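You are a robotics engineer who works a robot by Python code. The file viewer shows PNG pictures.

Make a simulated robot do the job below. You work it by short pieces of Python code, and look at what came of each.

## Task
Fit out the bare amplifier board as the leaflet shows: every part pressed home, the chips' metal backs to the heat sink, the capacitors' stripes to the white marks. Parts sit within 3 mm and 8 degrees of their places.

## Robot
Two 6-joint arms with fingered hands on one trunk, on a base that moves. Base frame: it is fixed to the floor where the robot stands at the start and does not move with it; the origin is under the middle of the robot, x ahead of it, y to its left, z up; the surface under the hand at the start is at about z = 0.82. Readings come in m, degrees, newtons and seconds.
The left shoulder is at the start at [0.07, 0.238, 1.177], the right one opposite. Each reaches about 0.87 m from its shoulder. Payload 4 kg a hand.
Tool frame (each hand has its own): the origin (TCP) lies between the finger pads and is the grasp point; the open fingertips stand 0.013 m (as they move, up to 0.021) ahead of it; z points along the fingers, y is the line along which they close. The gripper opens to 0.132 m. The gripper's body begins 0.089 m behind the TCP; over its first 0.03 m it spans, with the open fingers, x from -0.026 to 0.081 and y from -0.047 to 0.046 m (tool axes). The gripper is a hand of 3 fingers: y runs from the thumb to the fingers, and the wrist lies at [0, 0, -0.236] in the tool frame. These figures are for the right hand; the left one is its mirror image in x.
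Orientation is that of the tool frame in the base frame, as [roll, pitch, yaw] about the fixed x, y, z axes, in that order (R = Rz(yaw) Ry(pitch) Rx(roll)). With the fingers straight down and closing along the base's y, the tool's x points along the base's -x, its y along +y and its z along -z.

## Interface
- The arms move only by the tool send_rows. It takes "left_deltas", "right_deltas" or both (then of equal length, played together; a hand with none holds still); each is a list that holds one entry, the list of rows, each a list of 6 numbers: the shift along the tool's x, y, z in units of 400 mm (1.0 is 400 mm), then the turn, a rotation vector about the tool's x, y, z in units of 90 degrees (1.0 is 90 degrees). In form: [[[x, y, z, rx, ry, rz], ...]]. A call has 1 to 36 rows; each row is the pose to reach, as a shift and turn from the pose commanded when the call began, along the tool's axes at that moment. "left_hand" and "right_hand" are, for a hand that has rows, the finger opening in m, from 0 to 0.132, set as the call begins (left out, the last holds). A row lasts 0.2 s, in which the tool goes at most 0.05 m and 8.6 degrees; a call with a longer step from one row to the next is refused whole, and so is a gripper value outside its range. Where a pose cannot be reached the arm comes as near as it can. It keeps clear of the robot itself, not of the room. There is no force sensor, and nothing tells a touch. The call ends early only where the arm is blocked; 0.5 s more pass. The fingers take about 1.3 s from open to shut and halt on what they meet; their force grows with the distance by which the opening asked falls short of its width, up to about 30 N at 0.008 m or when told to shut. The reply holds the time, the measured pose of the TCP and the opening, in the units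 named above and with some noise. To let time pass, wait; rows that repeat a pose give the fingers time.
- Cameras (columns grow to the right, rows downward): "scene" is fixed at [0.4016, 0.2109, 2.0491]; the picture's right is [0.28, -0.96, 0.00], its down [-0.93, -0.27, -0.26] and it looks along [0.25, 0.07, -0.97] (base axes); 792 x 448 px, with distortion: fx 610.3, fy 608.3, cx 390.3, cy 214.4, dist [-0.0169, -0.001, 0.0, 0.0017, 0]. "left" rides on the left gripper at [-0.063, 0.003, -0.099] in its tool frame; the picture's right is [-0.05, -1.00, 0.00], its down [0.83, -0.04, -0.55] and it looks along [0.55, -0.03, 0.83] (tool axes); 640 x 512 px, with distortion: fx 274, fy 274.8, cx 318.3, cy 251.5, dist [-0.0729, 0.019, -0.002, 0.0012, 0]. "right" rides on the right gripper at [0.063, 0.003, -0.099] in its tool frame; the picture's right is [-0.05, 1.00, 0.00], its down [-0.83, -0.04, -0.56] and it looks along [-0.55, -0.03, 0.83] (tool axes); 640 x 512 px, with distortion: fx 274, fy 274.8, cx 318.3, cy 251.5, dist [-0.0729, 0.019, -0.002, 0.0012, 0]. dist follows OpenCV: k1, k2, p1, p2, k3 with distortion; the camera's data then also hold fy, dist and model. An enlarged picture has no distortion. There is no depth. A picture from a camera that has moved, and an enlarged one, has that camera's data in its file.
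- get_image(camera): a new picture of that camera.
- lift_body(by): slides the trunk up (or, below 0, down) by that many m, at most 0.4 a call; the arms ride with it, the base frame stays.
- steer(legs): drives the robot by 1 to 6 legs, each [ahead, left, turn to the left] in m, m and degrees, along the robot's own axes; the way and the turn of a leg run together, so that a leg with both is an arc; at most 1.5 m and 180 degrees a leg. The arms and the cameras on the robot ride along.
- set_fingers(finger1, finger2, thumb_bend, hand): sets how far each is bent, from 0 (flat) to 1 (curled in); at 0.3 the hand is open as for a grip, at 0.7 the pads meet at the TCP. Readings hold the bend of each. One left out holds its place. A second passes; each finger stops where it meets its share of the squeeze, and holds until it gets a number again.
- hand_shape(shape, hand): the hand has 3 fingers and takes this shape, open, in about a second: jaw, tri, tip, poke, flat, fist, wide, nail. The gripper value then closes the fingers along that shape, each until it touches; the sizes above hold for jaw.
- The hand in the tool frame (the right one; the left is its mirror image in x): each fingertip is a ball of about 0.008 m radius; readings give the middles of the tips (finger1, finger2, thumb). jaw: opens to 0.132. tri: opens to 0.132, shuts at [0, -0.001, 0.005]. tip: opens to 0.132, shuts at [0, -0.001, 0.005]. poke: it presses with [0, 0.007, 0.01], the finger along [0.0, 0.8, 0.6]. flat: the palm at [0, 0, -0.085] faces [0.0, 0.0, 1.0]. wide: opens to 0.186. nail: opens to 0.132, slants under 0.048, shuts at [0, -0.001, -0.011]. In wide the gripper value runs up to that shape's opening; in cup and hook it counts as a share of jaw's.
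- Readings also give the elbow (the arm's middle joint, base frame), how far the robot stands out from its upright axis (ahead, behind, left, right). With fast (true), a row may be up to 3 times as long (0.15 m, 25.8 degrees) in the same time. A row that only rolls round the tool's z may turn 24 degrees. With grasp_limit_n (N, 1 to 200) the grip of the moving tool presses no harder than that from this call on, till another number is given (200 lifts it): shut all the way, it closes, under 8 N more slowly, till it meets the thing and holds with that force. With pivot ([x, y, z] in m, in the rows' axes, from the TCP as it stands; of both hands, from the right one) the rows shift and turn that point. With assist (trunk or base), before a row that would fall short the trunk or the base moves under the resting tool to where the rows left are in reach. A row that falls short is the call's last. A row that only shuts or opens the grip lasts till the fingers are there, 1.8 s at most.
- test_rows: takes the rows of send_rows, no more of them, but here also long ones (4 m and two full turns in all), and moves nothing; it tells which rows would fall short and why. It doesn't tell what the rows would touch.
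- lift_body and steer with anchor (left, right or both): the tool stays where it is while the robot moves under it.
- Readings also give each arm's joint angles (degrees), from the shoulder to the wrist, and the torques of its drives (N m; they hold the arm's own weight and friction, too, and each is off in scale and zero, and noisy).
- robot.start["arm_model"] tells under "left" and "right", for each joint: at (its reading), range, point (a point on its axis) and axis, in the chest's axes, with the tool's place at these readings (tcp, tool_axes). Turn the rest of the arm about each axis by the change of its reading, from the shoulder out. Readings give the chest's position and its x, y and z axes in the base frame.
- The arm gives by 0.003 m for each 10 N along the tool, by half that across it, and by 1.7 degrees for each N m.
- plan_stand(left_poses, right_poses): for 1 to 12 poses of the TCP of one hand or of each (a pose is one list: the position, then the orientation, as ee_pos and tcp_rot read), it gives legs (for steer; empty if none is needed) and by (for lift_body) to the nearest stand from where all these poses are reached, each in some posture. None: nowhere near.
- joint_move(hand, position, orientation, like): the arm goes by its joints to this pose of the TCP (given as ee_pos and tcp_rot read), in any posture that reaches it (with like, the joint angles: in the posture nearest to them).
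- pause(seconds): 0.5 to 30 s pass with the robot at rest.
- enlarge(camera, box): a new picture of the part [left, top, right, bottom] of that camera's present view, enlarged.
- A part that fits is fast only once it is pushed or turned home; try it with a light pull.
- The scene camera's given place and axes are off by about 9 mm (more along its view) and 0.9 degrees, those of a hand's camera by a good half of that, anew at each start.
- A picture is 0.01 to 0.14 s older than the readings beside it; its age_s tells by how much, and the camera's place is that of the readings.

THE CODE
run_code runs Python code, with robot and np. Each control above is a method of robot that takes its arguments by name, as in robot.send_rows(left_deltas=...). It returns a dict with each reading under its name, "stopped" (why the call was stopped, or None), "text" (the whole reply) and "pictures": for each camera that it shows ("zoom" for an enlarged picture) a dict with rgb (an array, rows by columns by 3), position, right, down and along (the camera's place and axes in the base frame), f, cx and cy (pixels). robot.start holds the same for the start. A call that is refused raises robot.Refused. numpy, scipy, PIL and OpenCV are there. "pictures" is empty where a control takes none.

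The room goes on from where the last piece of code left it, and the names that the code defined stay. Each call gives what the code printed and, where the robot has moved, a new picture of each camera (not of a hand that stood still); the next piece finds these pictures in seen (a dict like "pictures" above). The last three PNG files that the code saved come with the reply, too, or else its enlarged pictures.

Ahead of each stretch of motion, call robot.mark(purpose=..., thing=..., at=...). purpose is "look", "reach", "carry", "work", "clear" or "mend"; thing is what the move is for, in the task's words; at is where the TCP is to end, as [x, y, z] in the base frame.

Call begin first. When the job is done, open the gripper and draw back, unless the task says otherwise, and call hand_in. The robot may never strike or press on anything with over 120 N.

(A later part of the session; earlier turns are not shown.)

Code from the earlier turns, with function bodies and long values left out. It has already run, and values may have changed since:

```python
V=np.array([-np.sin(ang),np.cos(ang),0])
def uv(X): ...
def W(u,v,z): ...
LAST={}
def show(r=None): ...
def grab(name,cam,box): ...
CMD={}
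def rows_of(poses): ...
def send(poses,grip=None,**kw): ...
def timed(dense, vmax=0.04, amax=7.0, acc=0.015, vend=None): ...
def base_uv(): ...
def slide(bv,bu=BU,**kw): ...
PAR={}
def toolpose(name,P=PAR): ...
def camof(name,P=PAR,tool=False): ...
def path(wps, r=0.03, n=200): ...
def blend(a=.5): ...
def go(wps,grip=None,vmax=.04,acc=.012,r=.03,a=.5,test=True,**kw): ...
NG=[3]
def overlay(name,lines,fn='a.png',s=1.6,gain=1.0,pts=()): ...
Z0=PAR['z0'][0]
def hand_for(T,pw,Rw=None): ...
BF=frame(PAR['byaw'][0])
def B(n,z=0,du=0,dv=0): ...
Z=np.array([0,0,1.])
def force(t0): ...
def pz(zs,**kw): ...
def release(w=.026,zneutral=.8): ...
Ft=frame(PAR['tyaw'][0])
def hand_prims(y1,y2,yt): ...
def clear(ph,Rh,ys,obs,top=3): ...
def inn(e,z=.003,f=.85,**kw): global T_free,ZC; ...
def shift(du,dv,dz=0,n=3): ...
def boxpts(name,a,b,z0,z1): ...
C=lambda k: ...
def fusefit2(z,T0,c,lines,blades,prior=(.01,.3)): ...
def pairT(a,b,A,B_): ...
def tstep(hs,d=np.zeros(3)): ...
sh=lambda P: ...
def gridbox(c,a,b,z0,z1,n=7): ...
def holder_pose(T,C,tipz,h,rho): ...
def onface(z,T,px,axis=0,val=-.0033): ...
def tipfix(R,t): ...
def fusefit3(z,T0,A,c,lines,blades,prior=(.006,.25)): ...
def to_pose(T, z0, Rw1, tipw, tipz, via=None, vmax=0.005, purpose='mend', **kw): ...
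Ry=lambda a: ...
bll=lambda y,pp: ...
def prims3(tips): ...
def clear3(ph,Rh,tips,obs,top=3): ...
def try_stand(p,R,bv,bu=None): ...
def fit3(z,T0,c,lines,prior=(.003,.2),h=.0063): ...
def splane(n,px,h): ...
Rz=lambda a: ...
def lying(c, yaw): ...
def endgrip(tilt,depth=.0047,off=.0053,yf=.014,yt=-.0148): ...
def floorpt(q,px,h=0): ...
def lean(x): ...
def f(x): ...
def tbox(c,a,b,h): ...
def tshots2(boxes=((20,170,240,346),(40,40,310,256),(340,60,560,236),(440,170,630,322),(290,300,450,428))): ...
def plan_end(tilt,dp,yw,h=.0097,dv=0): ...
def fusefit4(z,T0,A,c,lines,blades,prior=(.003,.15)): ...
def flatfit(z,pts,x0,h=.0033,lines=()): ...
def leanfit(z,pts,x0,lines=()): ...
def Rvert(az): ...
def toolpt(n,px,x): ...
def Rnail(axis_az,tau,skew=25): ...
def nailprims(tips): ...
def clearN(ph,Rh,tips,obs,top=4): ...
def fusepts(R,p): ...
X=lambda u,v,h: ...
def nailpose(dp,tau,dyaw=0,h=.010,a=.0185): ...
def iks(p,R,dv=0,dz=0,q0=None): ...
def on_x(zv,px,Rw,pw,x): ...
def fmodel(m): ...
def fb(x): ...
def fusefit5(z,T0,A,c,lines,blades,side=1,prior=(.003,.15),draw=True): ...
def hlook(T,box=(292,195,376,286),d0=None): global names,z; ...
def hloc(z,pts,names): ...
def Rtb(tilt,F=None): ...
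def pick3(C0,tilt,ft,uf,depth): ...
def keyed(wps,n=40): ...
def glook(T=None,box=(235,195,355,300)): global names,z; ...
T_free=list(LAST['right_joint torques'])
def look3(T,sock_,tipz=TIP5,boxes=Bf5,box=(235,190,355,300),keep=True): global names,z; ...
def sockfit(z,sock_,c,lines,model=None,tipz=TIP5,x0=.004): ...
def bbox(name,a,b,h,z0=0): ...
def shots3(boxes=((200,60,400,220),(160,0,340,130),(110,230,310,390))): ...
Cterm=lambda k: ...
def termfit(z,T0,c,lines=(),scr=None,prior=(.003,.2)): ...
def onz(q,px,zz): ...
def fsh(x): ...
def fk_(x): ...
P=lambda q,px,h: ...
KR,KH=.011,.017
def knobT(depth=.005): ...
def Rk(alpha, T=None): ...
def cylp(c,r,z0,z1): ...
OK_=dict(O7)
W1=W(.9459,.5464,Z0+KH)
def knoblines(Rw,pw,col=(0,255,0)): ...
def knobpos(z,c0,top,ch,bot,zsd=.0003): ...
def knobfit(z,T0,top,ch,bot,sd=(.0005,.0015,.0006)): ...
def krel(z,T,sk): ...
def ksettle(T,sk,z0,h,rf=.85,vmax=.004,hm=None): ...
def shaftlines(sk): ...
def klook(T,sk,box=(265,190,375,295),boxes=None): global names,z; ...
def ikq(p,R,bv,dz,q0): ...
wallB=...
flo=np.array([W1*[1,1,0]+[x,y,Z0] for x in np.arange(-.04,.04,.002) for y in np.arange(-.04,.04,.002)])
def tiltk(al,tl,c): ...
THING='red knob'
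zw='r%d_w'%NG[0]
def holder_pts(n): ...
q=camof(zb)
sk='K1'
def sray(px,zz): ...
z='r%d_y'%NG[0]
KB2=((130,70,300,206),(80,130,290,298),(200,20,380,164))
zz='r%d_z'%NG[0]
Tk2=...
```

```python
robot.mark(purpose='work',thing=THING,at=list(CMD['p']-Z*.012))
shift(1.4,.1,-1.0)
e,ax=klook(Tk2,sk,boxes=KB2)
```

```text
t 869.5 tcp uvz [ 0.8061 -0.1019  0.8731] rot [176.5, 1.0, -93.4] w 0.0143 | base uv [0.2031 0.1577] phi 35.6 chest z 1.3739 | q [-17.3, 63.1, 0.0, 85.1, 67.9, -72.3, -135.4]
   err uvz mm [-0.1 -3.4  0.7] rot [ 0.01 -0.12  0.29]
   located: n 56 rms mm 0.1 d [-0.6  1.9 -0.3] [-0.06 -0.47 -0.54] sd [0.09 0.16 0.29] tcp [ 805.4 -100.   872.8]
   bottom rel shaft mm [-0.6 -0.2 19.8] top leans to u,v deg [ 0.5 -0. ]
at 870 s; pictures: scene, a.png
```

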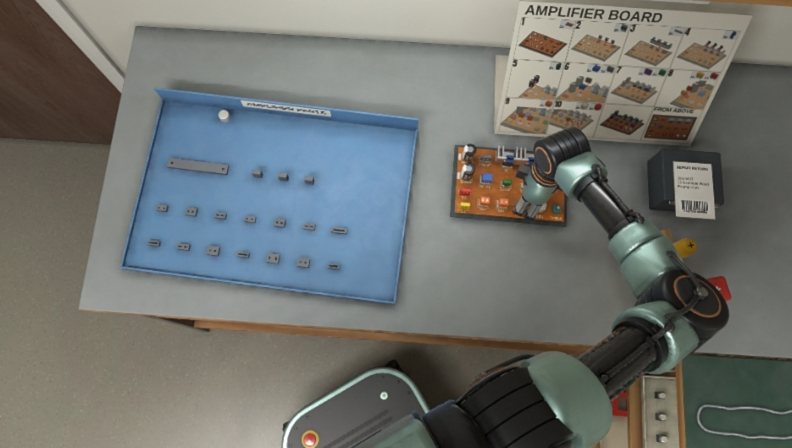

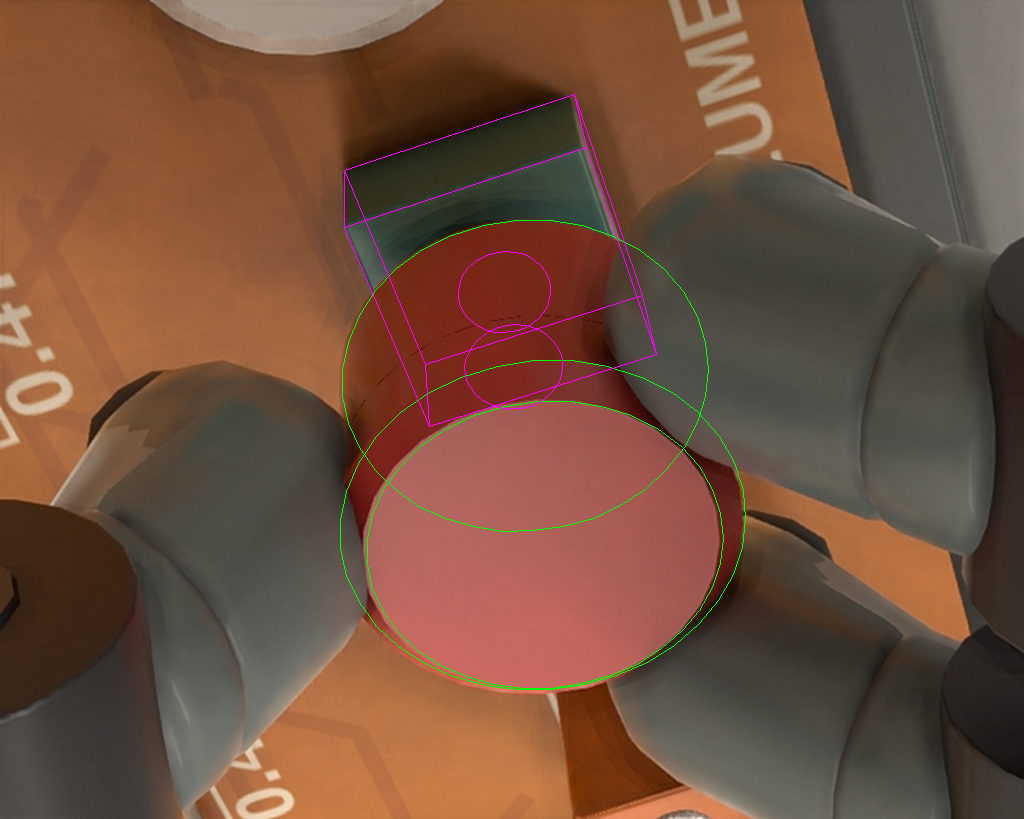

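```python
inn(e,.0115,f=.2)
if abs(force(T_free)[2])<2:
    pz([10,8.5,7,5.5,4,2.6,1.3,0,-1.2,-2.4,-3.5,-4.5,-5])
e2,ax=klook(Tk2,sk,boxes=KB2); overlay(z,knoblines(BF,B('K1',.025)),'a.png',gain=1.3); print(LAST['right_fingertips'])
```

```text
t 871.2 tcp uvz [ 0.8065 -0.1007  0.8651] rot [176.5, 1.0, -93.4] w 0.0146 | base uv [0.2031 0.1577] phi 35.6 chest z 1.3739 | q [-15.7, 60.8, 0.0, 83.6, 65.8, -73.1, -136.6]
   err uvz mm [ 0.2 -2.2  1. ] rot [ 0.01 -0.12  0.29]
   hand pushes with uvz N [-0.1  0.8 -0.5]
   hand pushes with uvz N [-0.1  0.8 -0.5]
t 874.3 tcp uvz [ 0.8066 -0.0999  0.8544] rot [176.7, 1.1, -93.4] w 0.0154 | base uv [0.2031 0.1578] phi 35.6 chest z 1.3746 | q [-14.0, 58.4, 0.0, 81.6, 63.7, -73.6, -138.3]
   err uvz mm [ 0.3 -1.4  6.8] rot [ 0.05 -0.34  0.29]
   hand pushes with uvz N [  0.    1.9 -12.8]
   located: n 46 rms mm 0.06 d [0.2 0.5 0.4] [-0.08 -0.75 -0.38] sd [0.09 0.13 0.43] tcp [806.7 -99.3 854.8]
   bottom rel shaft mm [0.8 0.4 1.8] top leans to u,v deg [-0. -0.]
[[0.012, 0.014, 0.0042], [-0.012, 0.0124, 0.0042], [0.0002, -0.0145, 0.0029]]
at 874 s; pictures: scene, right, a.png
```

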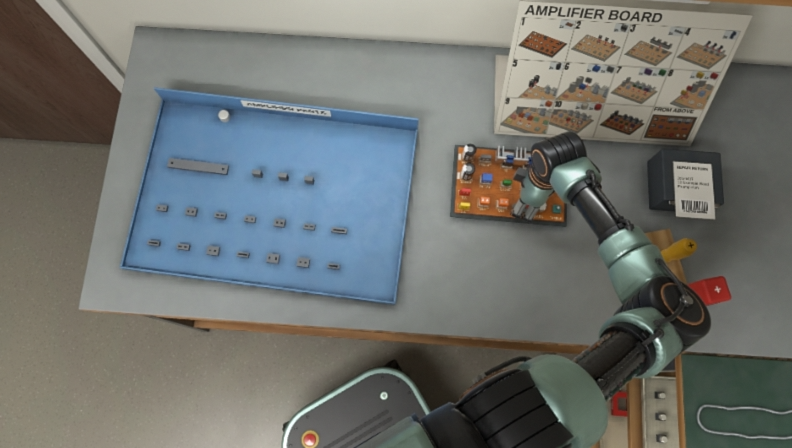

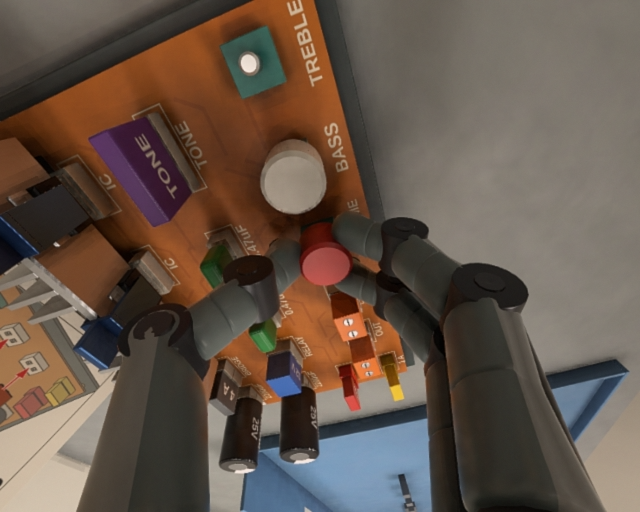

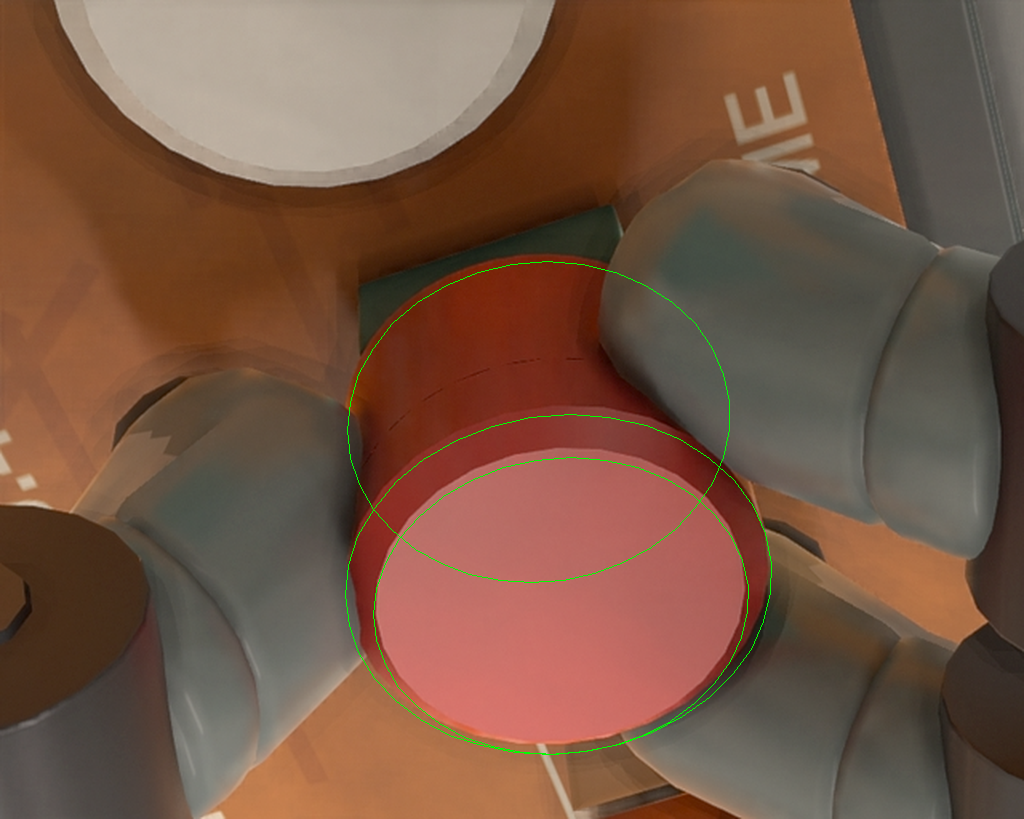

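```python
robot.mark(purpose='work',thing=THING,at=list(CMD['p']+Z*.012))
pz([-2,1,3.5,5.5,7,7.5])
e2,ax=klook(Tk2,sk,boxes=KB2); overlay(z,knoblines(BF,B('K1',.025)),'a.png',gain=1.3); print(LAST['right_fingertips'])
```

```text
t 876.0 tcp uvz [ 0.8067 -0.1021  0.8592] rot [176.5, 1.0, -93.6] w 0.0145 | base uv [0.2031 0.1577] phi 35.6 chest z 1.3739 | q [-15.1, 59.7, 0.0, 82.8, 64.8, -73.2, -137.2]
   err uvz mm [ 0.4 -3.6 -0.9] rot [ 0.   -0.12  0.09]
   hand pushes with uvz N [-0.1 -0.1  4.6]
   located: n 41 rms mm 0.07 d [-0.1  2.6 -1.2] [ 0.02 -0.68 -0.31] sd [0.08 0.14 0.46] tcp [806.6 -99.5 858. ]
   bottom rel shaft mm [0.6 0.3 5. ] top leans to u,v deg [ 0.3 -0.1]
[[0.012, 0.0142, 0.0054], [-0.0119, 0.0139, 0.0052], [0.0005, -0.0156, 0.0028]]
at 876 s; pictures: scene, right, left, a.png
```

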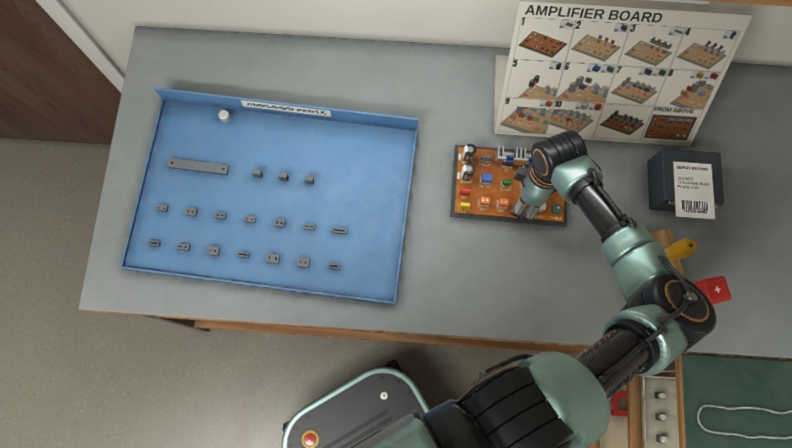

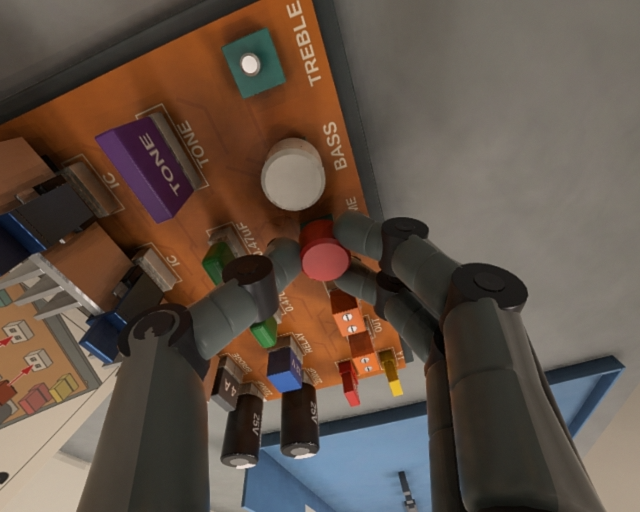

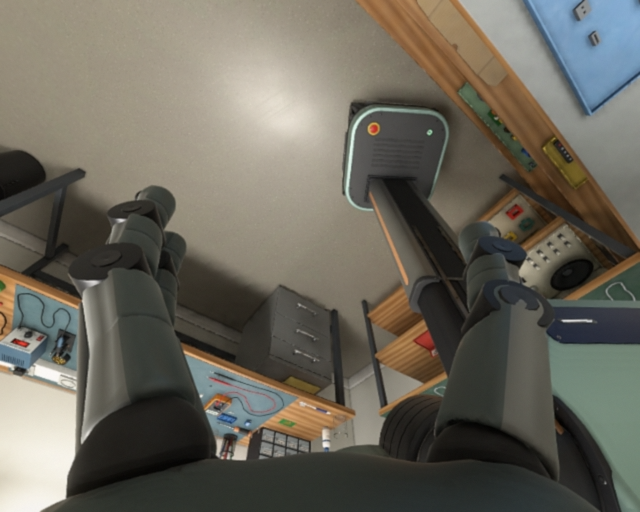

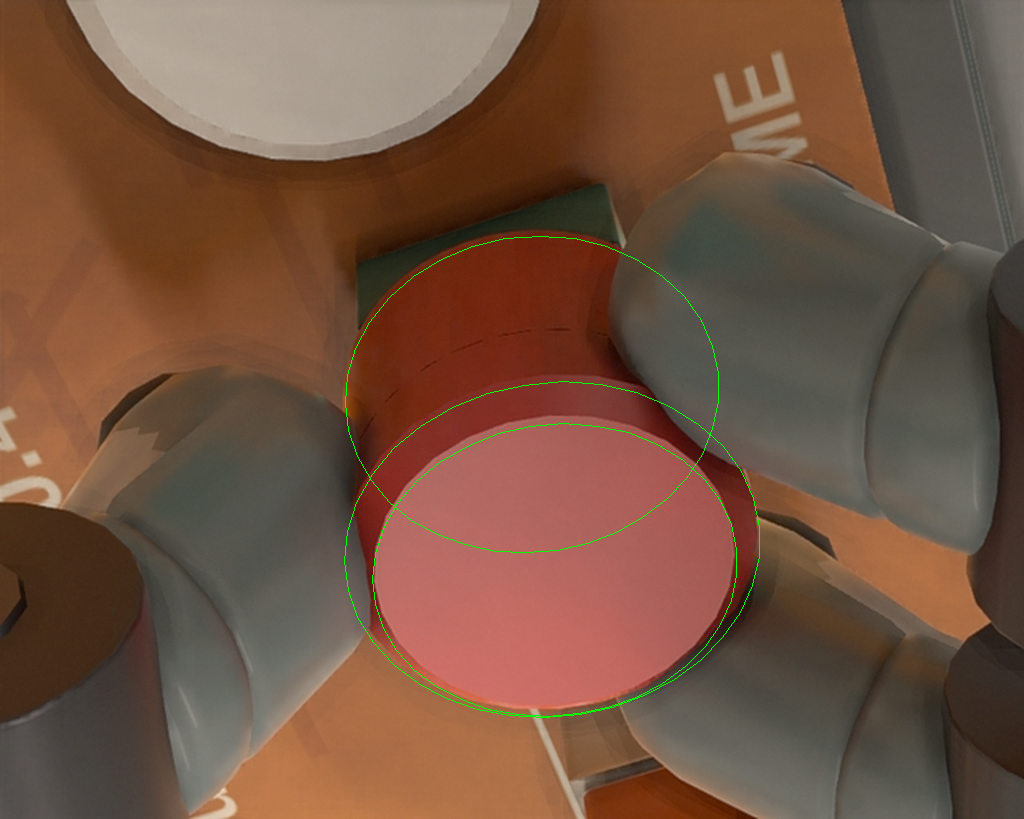

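```python
release(.022,5.2)
e2,ax=klook(Tk2,sk,boxes=KB2); overlay(z,knoblines(BF,B('K1',.025)),'a.png',gain=1.3); print(LAST['right_fingertips'])
```

```text
t 877.1 tcp uvz [ 0.8054 -0.1016  0.8568] rot [176.5, 1.0, -93.6] w 0.0217 | base uv [0.2031 0.1577] phi 35.6 chest z 1.3744 | q [-15.1, 59.6, 0.0, 82.6, 64.7, -73.1, -137.4]
   err uvz mm [-0.9 -3.1 -1. ] rot [ 0.   -0.12  0.09]
   located: n 52 rms mm 0.06 d [0.5 1.3 0.2] [-0.02 -0.75 -0.29] sd [0.08 0.13 0.43] tcp [ 805.9 -100.3  857. ]
   bottom rel shaft mm [-0.1 -0.5  4. ] top leans to u,v deg [ 0.2 -0. ]
[[0.0127, 0.0177, 0.0052], [-0.012, 0.0179, 0.0058], [0.0, -0.0181, 0.0031]]
at 877 s; pictures: scene, right, a.png
```

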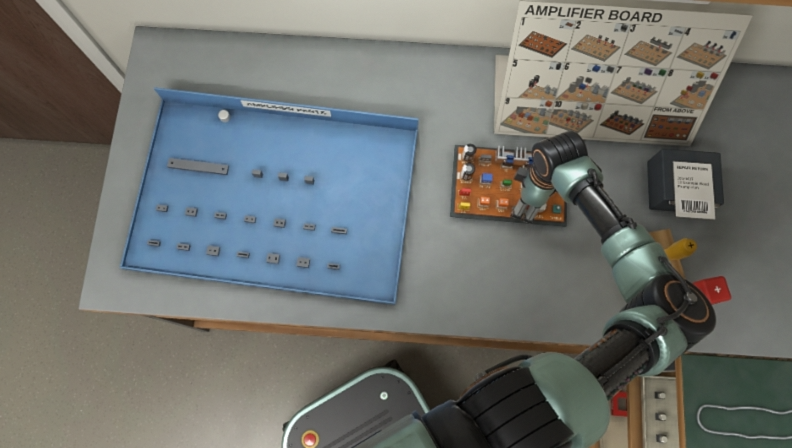

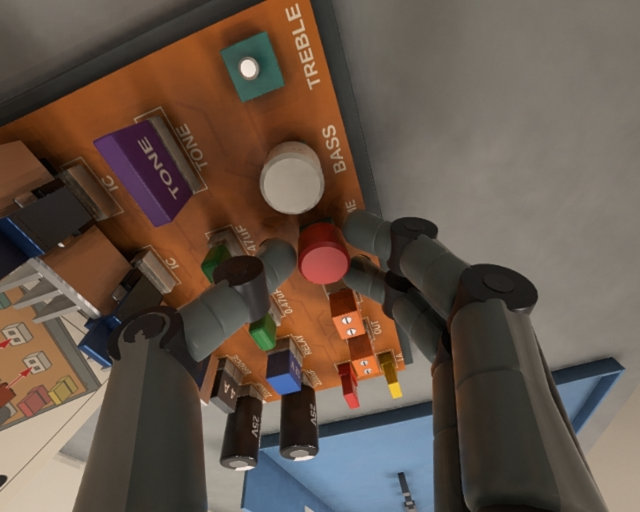

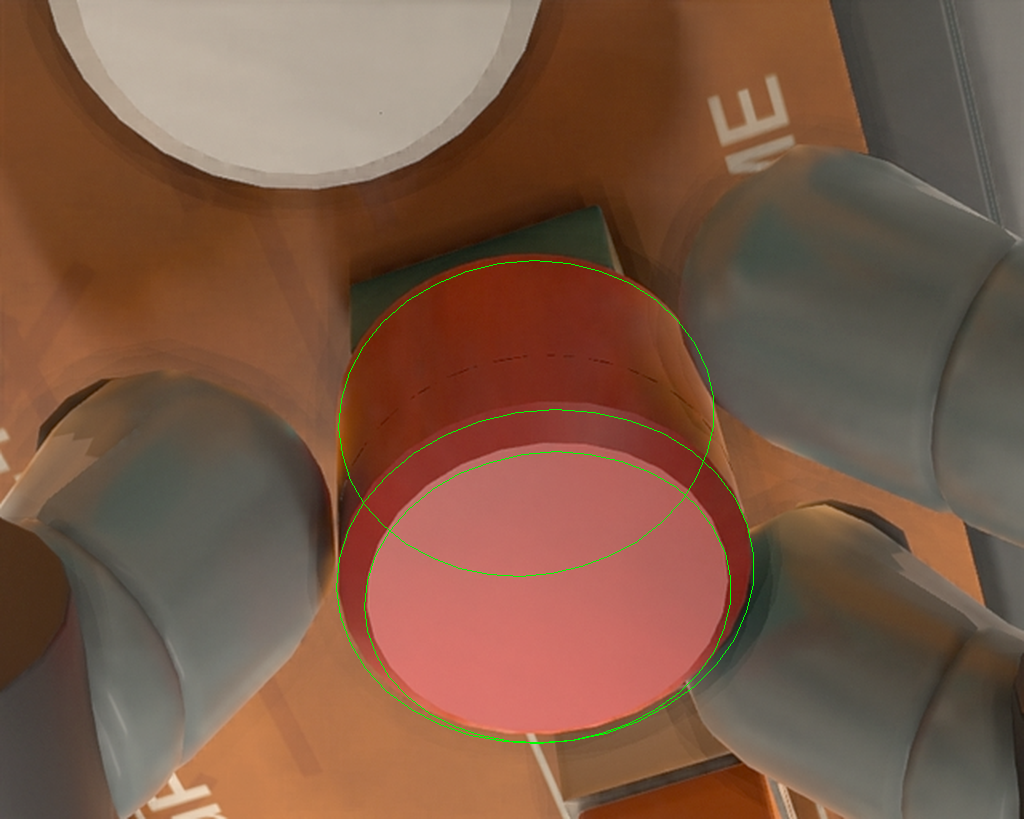

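```python
OK_['K1']=np.vstack([OK_['K1'],cylp(B('K1',0),KR,.008,.025)])
U=np.array([uv(x) for x in wallB]); print(U.min(0),U.max(0),len(U)); 
near=U[abs(U[:,1]-.546)<.004]; print(near[:12])
q=camof(zw); print('wall foot seen',uv(onz(q,(0,25),Z0)),uv(onz(q,(250,398),Z0)),uv(onz(q,(530,818),Z0)))
W1n=knobpos(zw,W1,[(265,395),(300,310),(390,273),(520,300),(620,385),(657,490),(620,585),(520,617)],[(250,380),(290,272),(400,234),(540,275),(660,375),(698,490)],[(480,162),(560,149),(680,183),(775,270),(806,380),(780,470)]); print(uv(W1n),uv(W1))
print('leaflet corners',[sray(px,.823)[:2] for px in ((495,134),(693,147),(497,57))], 'top',[sray((520,2),zz)[:2] for zz in (1.0,1.1)])
obW={'wall':wallB,'flo':flo,'knob':cylp(W1n-Z*KH,KR,0,KH)}
for al in (180,183,186,189,192):
  for tl in (3,4.5,6):
    G,Rp=tiltk(al,tl,W1n); print(al,tl,[(float(a),b,c) for a,b,c in clear(G,Rp,(.0212,.0212,-.022),obW,3)])
```

```text
[0.9637 0.46   0.8246] [0.9724 0.638  0.8846] 3780
[[0.9664 0.544  0.8246]
 [0.9664 0.544  0.8276]
 [0.9664 0.544  0.8306]
 [0.9664 0.544  0.8336]
 [0.9664 0.544  0.8366]
 [0.9664 0.544  0.8396]
 [0.9664 0.544  0.8426]
 [0.9664 0.544  0.8456]
 [0.9664 0.544  0.8486]
 [0.9664 0.544  0.8516]
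 [0.9664 0.544  0.8546]
 [0.9664 0.544  0.8576]]
Traceback (most recent call last):
  File "code526", line 4, in <module>
    q=camof(zw); print('wall foot seen',uv(onz(q,(0,25),Z0)),uv(onz(q,(250,398),Z0)),uv(onz(q,(530,818),Z0)))
                                        ~~^^^^^^^^^^^^^^^^^^
  File "code7", line 3, in uv
    def uv(X): return np.array([X@U,X@V,X[2]])
                                ~^~
ValueError: matmul: Input operand 1 has a mismatch in its core dimension 0, with gufunc signature (n?,k),(k,m?)->(n?,m?) (size 3780 is different from 3)
at 877 s; pictures: none, as the robot has not moved
```

```python
U=np.cross(V,Z); print(U,V,np.degrees(np.arctan2(U[1],U[0]))); show()
q=camof(zw); print('wall foot seen',uv(onz(q,(0,25),Z0)),uv(onz(q,(250,398),Z0)),uv(onz(q,(530,818),Z0)))
W1n=knobpos(zw,W1,[(265,395),(300,310),(390,273),(520,300),(620,385),(657,490),(620,585),(520,617)],[(250,380),(290,272),(400,234),(540,275),(660,375),(698,490)],[(480,162),(560,149),(680,183),(775,270),(806,380),(780,470)]); print(uv(W1n),uv(W1))
print('leaflet corners',[sray(px,.823)[:2] for px in ((495,134),(693,147),(497,57))], 'top',[sray((520,2),z_)[:2] for z_ in (1.0,1.1)])
obW={'wall':wallB,'flo':flo,'knob':cylp(W1n-Z*KH,KR,0,KH)}
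for al in (180,183,186,189,192):
  for tl in (3,4.5,6):
    G,Rp=tiltk(al,tl,W1n); print(al,tl,[(float(a),b,c) for a,b,c in clear(G,Rp,(.0212,.0212,-.022),obW,3)])
```

```text
[ 0.9806  0.1959 -0.    ] [-0.1959  0.9806  0.    ] 11.300000000000002
t 877.1 tcp uvz [ 0.8054 -0.1016  0.8568] rot [176.5, 1.0, -93.6] w 0.0217 | base uv [0.2031 0.1577] phi 35.6 chest z 1.3744 | q [-15.1, 59.6, 0.0, 82.6, 64.7, -73.1, -137.4]
wall foot seen [0.9666 0.5217 0.8246] [0.9672 0.5433 0.8246] [0.9682 0.5725 0.8246]
[ 0.1 -0.8 -0.8  0.6  0.5 -1.1 -0.3 -0.7  0.7  1.3 -0.7 -3.7 -1.1 -1.2 -0.1  0.3  2.6  3.7  0.4  1.5  1.2] [-0.2 -0.4  0.4]
[0.9457 0.546  0.842 ] [0.9459 0.5464 0.8416]
leaflet corners [array([ 0.9569, -0.0552]), array([ 0.9618, -0.4789]), array([ 1.1415, -0.0526])] top [array([ 1.163, -0.067]), array([ 1.0936, -0.0484])]
180 3 [(1.5, 'wall', 'f2 tip'), (2.4, 'flo', 'f1 nail'), (3.5, 'knob', 'f2 tip')]
180 4.5 [(1.6, 'wall', 'f2 tip'), (2.0, 'flo', 'f1 nail'), (3.5, 'knob', 'f2 tip')]
180 6 [(1.6, 'flo', 'f1 nail'), (1.6, 'wall', 'f2 tip'), (3.5, 'knob', 'f2 tip')]
183 3 [(2.4, 'flo', 'f1 nail'), (2.6, 'wall', 'f2 tip'), (3.5, 'knob', 'f2 tip')]
183 4.5 [(2.1, 'flo', 'f1 nail'), (2.6, 'wall', 'f2 tip'), (3.5, 'knob', 'f2 tip')]
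183 6 [(1.7, 'flo', 'f1 nail'), (2.6, 'wall', 'f2 tip'), (3.5, 'knob', 'f2 tip')]
186 3 [(2.3, 'flo', 'f1 nail'), (3.6, 'knob', 'f2 tip'), (3.6, 'wall', 'f2 tip')]
186 4.5 [(1.8, 'flo', 'f1 nail'), (3.5, 'knob', 'f2 tip'), (3.6, 'wall', 'f2 tip')]
186 6 [(1.4, 'flo', 'f1 nail'), (3.5, 'knob', 'f2 tip'), (3.6, 'wall', 'f2 tip')]
189 3 [(1.1, 'wall', 'th pip'), (2.3, 'flo', 'f1 nail'), (3.5, 'knob', 'f2 tip')]
189 4.5 [(1.9, 'flo', 'f1 nail'), (2.2, 'wall', 'th pip'), (3.5, 'knob', 'f2 tip')]
189 6 [(1.4, 'flo', 'f1 nail'), (3.3, 'wall', 'th pip'), (3.5, 'knob', 'f2 tip')]
192 3 [(-1.7, 'wall', 'th pip'), (2.2, 'flo', 'f1 nail'), (3.5, 'knob', 'f2 tip')]
192 4.5 [(-0.6, 'wall', 'th pip'), (1.7, 'flo', 'f1 nail'), (3.5, 'knob', 'f2 tip')]
192 6 [(0.3, 'wall', 'th pip'), (1.3, 'flo', 'f1 nail'), (3.5, 'knob', 'f2 tip')]
at 877 s; pictures: none, as the robot has not moved
```

```python
W1=W1n*[1,1,0]+Z*W1[2]
for tl in (3,3.5,4.5):
    G,Rp=tiltk(186,tl,W1); G=G+Z*.0004
    X=(wallB-G)@Rp; out=[]
    for pr in hand_prims(.0212,.0212,-.022):
        if pr[1]=='c':
            a,b,r=pr[2:]; t_=np.clip((X-a)@(b-a)/((b-a)@(b-a)),0,1); d=np.linalg.norm(X-a-t_[:,None]*(b-a),axis=1).min()-r
        else:
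            c,r,h=pr[2:]; dr=np.hypot(X[:,1]-c[1],X[:,2]-c[2])-r; dh=abs(X[:,0]-c[0])-h; d=np.where((dr>0)&(dh>0),np.hypot(dr,dh),np.maximum(dr,dh)).min()
        out.append((round(float(d)*1000,1),pr[0]))
    print(tl,sorted(out)[:6])
Gw,Rw_=tiltk(186,4,W1); Gw=Gw+Z*.0004
Tk3=(Rw_.T@Rk(186),Rw_.T@(W1-Gw)); print(Tk3)
ob={k:v for k,v in OK_.items() if k!='K3'}
for al in (150,170,186,200,215,230,240,245,250,255,260,265,275):
    G,Rp=hand_for(Tk3,B('K3',.025-.004),Rk(al,Tk3))
    qq=np.array([-20,60,0,80,70,-65,-135+(255-al)])
    print(al,[(float(a),b,c) for a,b,c in clear(G,Rp,(.014,.014,-.015),ob,2)],[(float(a),b,c) for a,b,c in clear(G,Rp,(.018,.018,-.0185),ob,2)],ikq(G,Rp,.13,0,qq))
```

```text
3 [(3.6, 'f2 tip'), (4.2, 'th pip'), (4.6, 'f2 dip'), (5.4, 'th prox'), (6.0, 'f2 mid'), (6.1, 'th dip')]
3.5 [(3.6, 'f2 tip'), (4.5, 'th pip'), (4.7, 'f2 dip'), (5.8, 'th prox'), (6.2, 'f2 mid'), (6.2, 'th dip')]
4.5 [(3.6, 'f2 tip'), (4.9, 'f2 dip'), (5.3, 'th pip'), (6.5, 'f2 mid'), (6.5, 'th dip'), (6.6, 'th prox')]
(array([[-0.0003,  0.9976, -0.0694],
       [ 0.9995,  0.0025,  0.0317],
       [ 0.0318, -0.0693, -0.9971]]), array([-0.0003,  0.0023,  0.0009]))
150 [(-7.4, 'K2', 'f1 tip'), (6.3, 'TN', 'f2 dip')] [(-7.3, 'K2', 'f1 tip'), (4.7, 'TN', 'f2 dip')] ([-32.0, 71.0, 0.0, 88.0, 69.0, -54.0, -25.0], 0.0)
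170 [(-4.2, 'K2', 'f1 tip'), (15.2, 'TN', 'f2 dip')] [(-6.2, 'K2', 'f1 tip'), (14.8, 'TN', 'f2 dip')] ([-33.0, 72.0, 0.0, 87.0, 72.0, -52.0, -47.0], 0.0)
186 [(-2.5, 'K2', 'f2 tip'), (22.1, 'TN', 'f2 tip')] [(-4.5, 'K2', 'f2 tip'), (22.5, 'TN', 'f2 tip')] ([-33.0, 72.0, 0.0, 86.0, 75.0, -52.0, -65.0], 0.0)
200 [(-5.3, 'K2', 'f2 tip'), (23.2, 'K1', 'f2 dip')] [(-7.7, 'K2', 'f2 tip'), (20.4, 'K1', 'f2 dip')] ([-32.0, 72.0, 0.0, 85.0, 76.0, -53.0, -81.0], 0.0)
215 [(-5.6, 'K2', 'f2 tip'), (22.4, 'K1', 'f2 dip')] [(-7.4, 'K2', 'f2 tip'), (20.2, 'K1', 'f2 dip')] ([-30.0, 71.0, 0.0, 84.0, 77.0, -54.0, -98.0], 0.0)
230 [(-2.5, 'K2', 'f2 tip'), (18.2, 'TN', 'th dip')] [(-2.9, 'K2', 'f2 tip'), (18.2, 'TN', 'th dip')] ([-29.0, 70.0, 0.0, 82.0, 78.0, -56.0, -115.0], 0.0)
240 [(0.6, 'K2', 'f2 tip'), (12.7, 'TN', 'th dip')] [(0.3, 'K2', 'f2 tip'), (12.5, 'TN', 'th dip')] ([-27.0, 69.0, 0.0, 81.0, 78.0, -58.0, -126.0], 0.0)
245 [(1.9, 'K2', 'f2 tip'), (9.7, 'TN', 'th dip')] [(1.7, 'K2', 'f2 tip'), (9.5, 'TN', 'th dip')] ([-26.0, 69.0, 0.0, 81.0, 78.0, -59.0, -131.0], 0.0)
250 [(2.9, 'K2', 'f2 tip'), (6.6, 'TN', 'th dip')] [(3.1, 'K2', 'f2 tip'), (6.4, 'TN', 'th dip')] ([-26.0, 68.0, 0.0, 81.0, 77.0, -60.0, -137.0], 0.0)
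255 [(3.9, 'K2', 'f2 tip'), (4.1, 'TN', 'th dip')] [(3.1, 'TN', 'th dip'), (4.7, 'K2', 'f2 tip')] ([-25.0, 68.0, 0.0, 80.0, 77.0, -61.0, -142.0], 0.0)
260 [(3.4, 'TN', 'th dip'), (5.2, 'K2', 'f2 tip')] [(0.2, 'TN', 'th dip'), (6.4, 'K2', 'f2 tip')] ([-24.0, 67.0, 0.0, 80.0, 77.0, -62.0, -147.0], 0.0)
265 [(3.6, 'TN', 'th dip'), (6.5, 'K2', 'f2 tip')] [(0.4, 'TN', 'th dip'), (8.1, 'K2', 'f2 tip')] ([-24.0, 67.0, 0.0, 80.0, 76.0, -63.0, -152.0], 0.0)
275 [(3.0, 'TN', 'th mid'), (9.2, 'K2', 'f2 tip')] [(0.3, 'TN', 'th mid'), (11.5, 'K2', 'f2 tip')] ([-22.0, 66.0, 0.0, 79.0, 75.0, -64.0, -163.0], 0.0)
at 877 s; pictures: none, as the robot has not moved
```

```python
BVW=.61; b=base_uv()[0][1]
p=CMD['p'].copy(); R=CMD['R'].copy()
pe=Gw-W(.035,BVW-b,0); pe[2]=.915
wps=[(p+Z*.008+W(.0008,0,0),R),(p+Z*.034+W(.0008,0,0),R),(p+Z*.062+W(.002,.02,0),R),(pe,Rw_)]
poses=timed(path(wps,.02),vmax=.036,acc=.006)
for ph,Rh in poses: print(uv(ph),[(float(a),b_,c) for a,b_,c in clear(ph,Rh,(.018,.018,-.0185),OK_,2)])
print(robot.test_rows(right_deltas=[rows_of(poses)])['text'][:200])
```

```text
[ 0.8067 -0.0985  0.8618] [(0.4, 'K1', 'f1 tip'), (6.8, 'FM2', 'th tip')]
[ 0.8071 -0.0985  0.8715] [(1.5, 'K1', 'f1 tip'), (8.2, 'O2', 'f2 tip')]
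[ 0.8072 -0.0975  0.887 ] [(13.6, 'K1', 'th tip'), (16.4, 'O2', 'f2 nail')]
[ 0.8077 -0.0882  0.9061] [(30.6, 'K1', 'th nail'), (31.9, 'O2', 'f2 nail')]
[ 0.8133 -0.0711  0.9182] [(43.4, 'O2', 'f2 nail'), (43.5, 'FM1', 'th nail')]
[ 0.8222 -0.0554  0.9191] [(42.8, 'FM1', 'th nail'), (43.7, 'O2', 'f1 nail')]
[ 0.832  -0.0391  0.9187] [(41.4, 'C1', 'th tip'), (41.7, 'CP2', 'f2 tip')]
[ 0.8418 -0.0228  0.9182] [(25.4, 'CP2', 'f2 nail'), (39.7, 'C1', 'th tip')]
[ 0.8516 -0.0065  0.9177] [(18.8, 'CP2', 'f2 nail'), (39.7, 'CP1', 'th nail')]
[0.8615 0.0098 0.9173] [(18.4, 'CP2', 'f2 nail'), (26.4, 'CP1', 'th nail')]
[0.8713 0.0261 0.9168] [(18.1, 'CP1', 'th nail'), (19.2, 'CP2', 'f1 nail')]
[0.8811 0.0424 0.9164] [(16.8, 'CP1', 'th nail'), (22.7, 'CP2', 'th nail')]
[0.8901 0.0574 0.916 ] [(18.9, 'CP1', 'th nail'), (31.7, 'CP2', 'th nail')]
[0.8975 0.0696 0.9156] [(25.7, 'CP1', 'th nail'), (41.5, 'CP2', 'th tip')]
[0.9032 0.0791 0.9153] [(33.1, 'CP1', 'th tip'), (49.7, 'CP2', 'th tip')]
[0.9073 0.0859 0.9152] [(38.7, 'CP1', 'th tip'), (55.3, 'CP2', 'th dip')]
[0.9098 0.09   0.915 ] [(42.3, 'CP1', 'th tip'), (58.1, 'CP2', 'th dip')]
[0.9106 0.0914 0.915 ] [(43.5, 'CP1', 'th tip'), (59.0, 'CP2', 'th dip')]
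every row is in reach
right fingertips at the last pose, as now bent (base frame): [[0.859, 0.28, 0.911], [0.882, 0.287, 0.911], [0.881, 0.249, 0.912]]
at 877 s; pictures: scene
```

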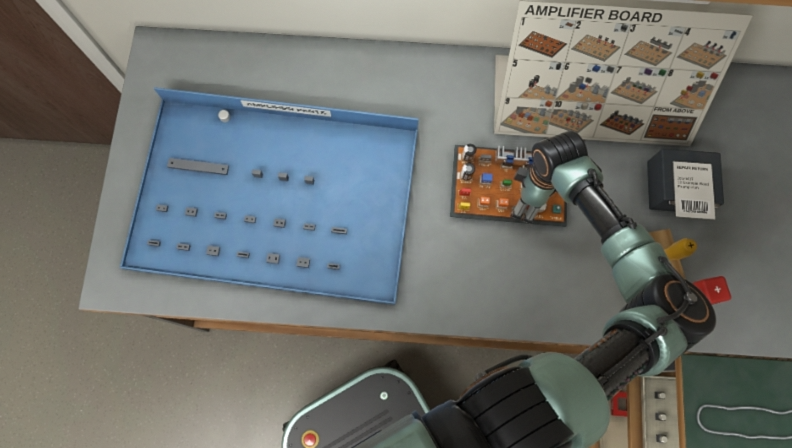

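```python
pe[2]=.92
wps=[(p+Z*.008+W(.0004,0,0),R),(p+Z*.034+W(.0004,0,0),R),(p+Z*.064+W(.002,.02,0),R),(pe,Rw_)]
poses=timed(path(wps,.02),vmax=.036,acc=.006)
robot.mark(purpose='clear',thing='red knob',at=list(poses[3][0]))
THING='white knob for TREBLE'
robot.mark(purpose='reach',thing=THING,at=list(Gw))
send(poses); blend(.5)
slide(BVW)
```

```text
t 881.0 tcp uvz [0.9116 0.0889 0.9207] rot [178.2, 4.1, -162.5] w 0.0211 | base uv [0.2031 0.1577] phi 35.6 chest z 1.3737 | q [23.2, 31.3, 0.0, 73.6, 29.2, -94.3, -69.1]
   err uvz mm [ 1.  -2.5  0.7] rot [-0.01 -0.12  0.18]
t 884.4 tcp uvz [0.8957 0.5492 0.921 ] rot [178.1, 4.2, -161.8] w 0.0211 | base uv [0.1869 0.6046] phi 36.4 chest z 1.3737 | q [23.1, 31.4, 0.0, 73.7, 29.3, -94.3, -69.2]
at 884 s; pictures: scene, right, left
```

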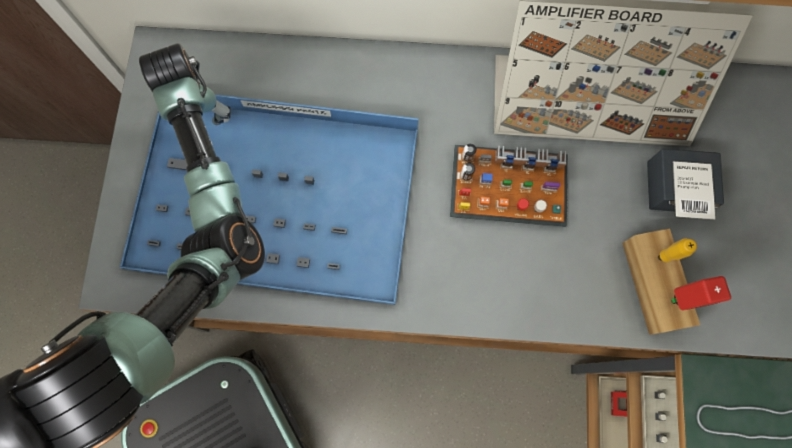

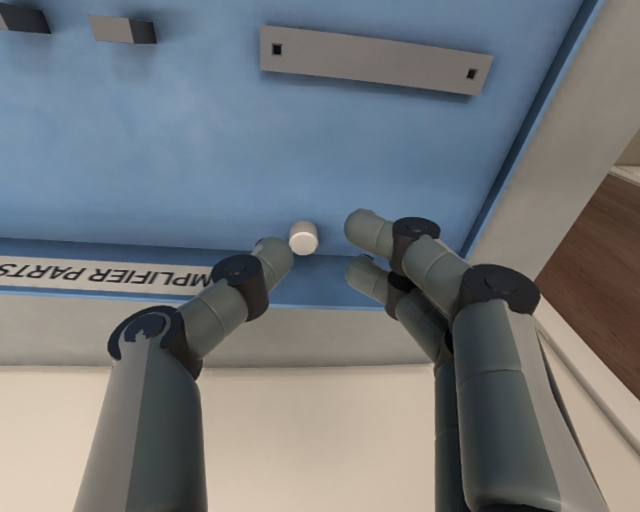

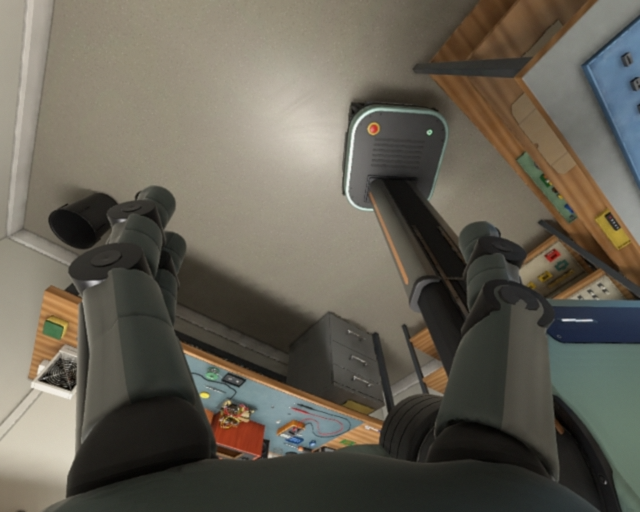

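```python
print(ikq(Gw,Rw_,base_uv()[0][1],0,np.array(LAST['right_joint angles'])))
print(robot.test_rows(right_deltas=[rows_of([(Gw,Rw_)])])['text'][:200])
NG[0]+=1; g='r%d'%NG[0]; PAR['d'+g]=np.zeros(6); z=g+'_y'; grab(z,'right',[256,195,352,281])
def walllines(): 
    a=W(.9666,.5217,0); b=W(.9682,.5725,0); d=(b-a)/np.linalg.norm(b-a)
    return a,d
overlay(z,knoblines(Ft,W1),'a.png',gain=1.2)
```

```text
([40.0, 26.0, 0.0, 35.0, 21.0, -74.0, -82.0], 0.0)
every row is in reach
right fingertips at the last pose, as now bent (base frame): [[0.805, 0.732, 0.837], [0.828, 0.74, 0.838], [0.828, 0.699, 0.838]]
at 884 s; pictures: scene, a.png
```

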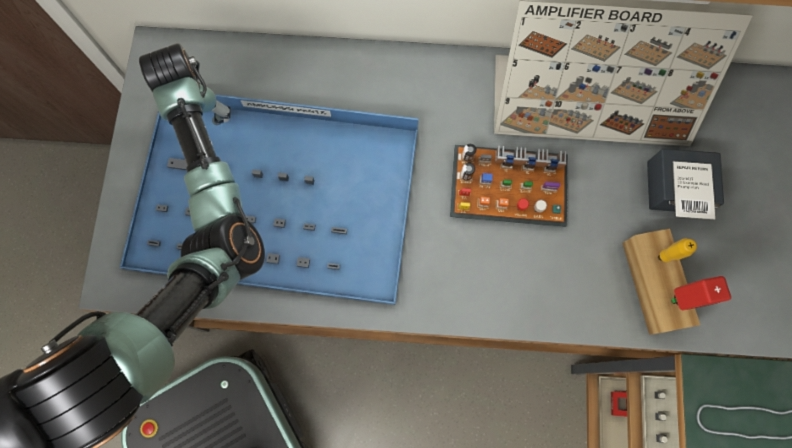

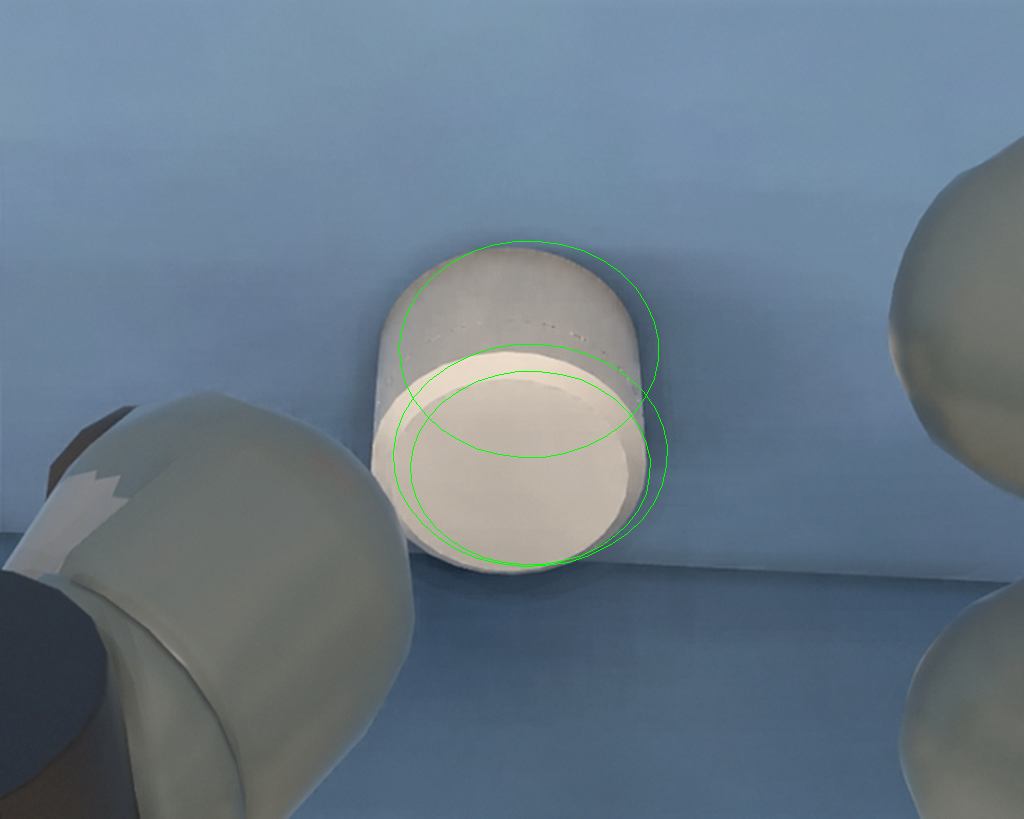

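```python
robot.mark(purpose='reach',thing=THING,at=list(Gw))
hv=Gw+Z*.019+W(-.005,-.0015,0)
go([(hv+Z*.016+W(-.006,0,0),Rw_),(hv,Rw_)],grip=.026,vmax=.018,acc=.004,r=.015,a=0)
NG[0]+=1; g='r%d'%NG[0]; PAR['d'+g]=np.zeros(6); z=g+'_y'; grab(z,'right',[270,190,366,276]); overlay(z,knoblines(Ft,W1),'a.png',gain=1.2); print(LAST['right_fingertips'])
```

```text
t 886.7 tcp uvz [0.9424 0.5403 0.8596] rot [178.1, 3.8, -162.8] w 0.0246 | base uv [0.1869 0.6046] phi 36.4 chest z 1.3737 | q [35.0, 27.5, 0.0, 45.2, 23.5, -79.7, -79.0]
   err uvz mm [ 1.9 -1.9 -1.8] rot [ 0.06  0.19 -0.11]
[[0.0121, 0.0203, 0.0055], [-0.0114, 0.0216, 0.0057], [-0.0005, -0.0217, 0.0041]]
at 887 s; pictures: scene, right, a.png
```

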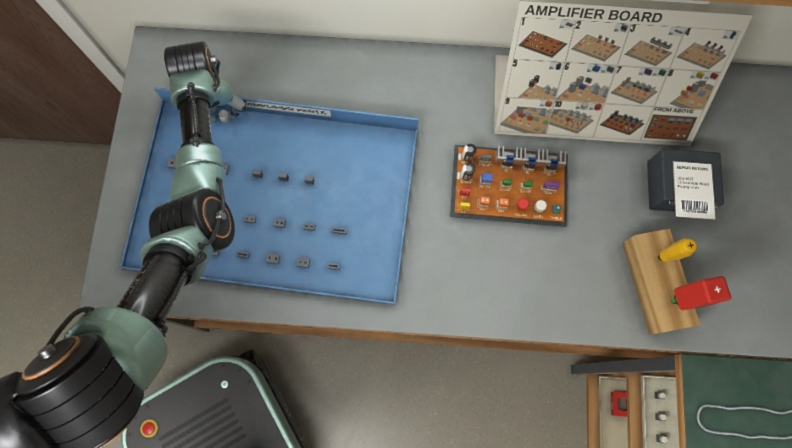

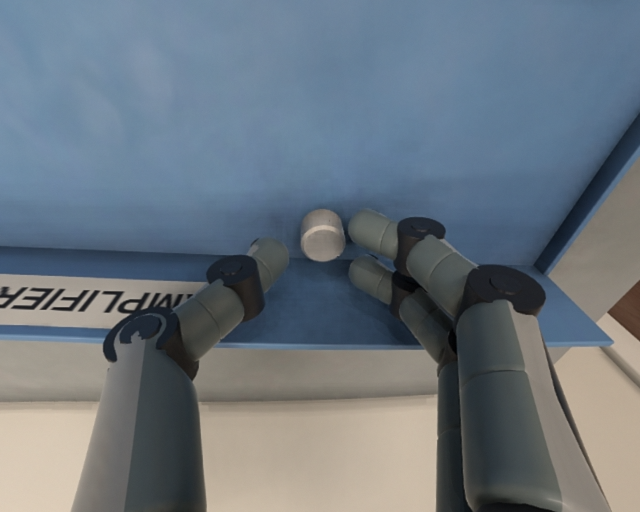

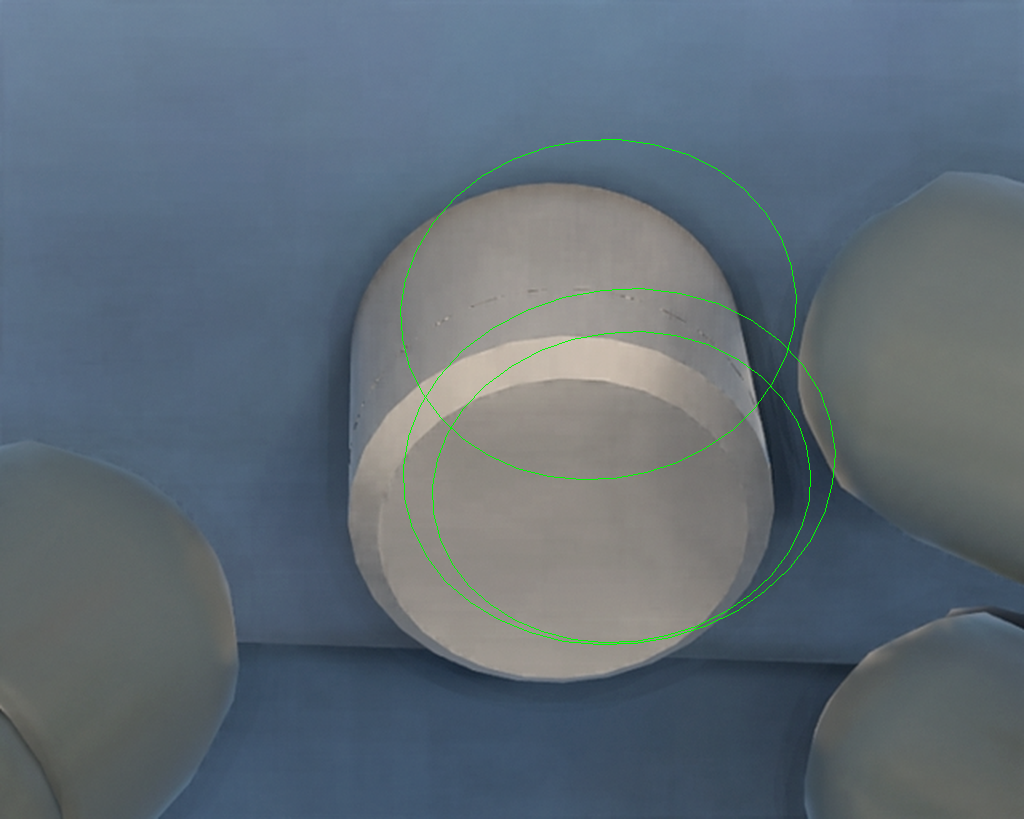

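```python
C=knobpos(z,W1,[(378,525),(400,460),(470,402),(570,379),(670,400),(735,460),(748,525),(720,600),(640,660),(550,678),(450,652),(395,595)],[(348,520),(370,445),(420,385),(490,347),(570,336),(660,350),(735,400),(773,500),(760,565)],[(351,350),(375,275),(430,220),(500,189),(560,183),(640,201),(705,250),(737,305)],zsd=.0012)
q=camof(z); zf=Z0+(C-W1)[2]
print('wall foot',uv(onz(q,(240,642),zf)),uv(onz(q,(850,663),zf)),'knob',uv(C))
t,Rt=toolpose(z); print('tcp',uv(t),'knob in tool',(Rt.T@(C-t)*1000).round(1))
zt=g+'_w'; grab(zt,'right',[200,230,440,422]); off=C-W1
a=W(.9666,.5217,0); b=W(.9682,.5725,0); d=(b-a)/np.linalg.norm(b-a)
overlay(zt,[(a+off-d*.1+Z*h,a+off+d*.12+Z*h) for h in (Z0,Z0+.06)]+knoblines(Ft,C),'a.png',gain=1.3)
```

```text
[ 0.   0.4 -0.6 -1.1  0.1  0.7 -0.7 -1.1 -1.  -0.1  0.6 -0.4  0.8 -1.2 -0.6  0.  -0.8  0.4  0.5 -0.5  0.5  0.3  0.2 -0.   0.4  0.4  0.3 -0.3  0.8
 -0.8] [ 3.2 -2.7 -0.9]
wall foot [0.9697 0.5258 0.8237] [0.9708 0.5635 0.8237] knob [0.9489 0.5434 0.8407]
tcp [0.9424 0.5403 0.8596] knob in tool [-5.5  1.7 19.4]
at 887 s; pictures: a.png
```

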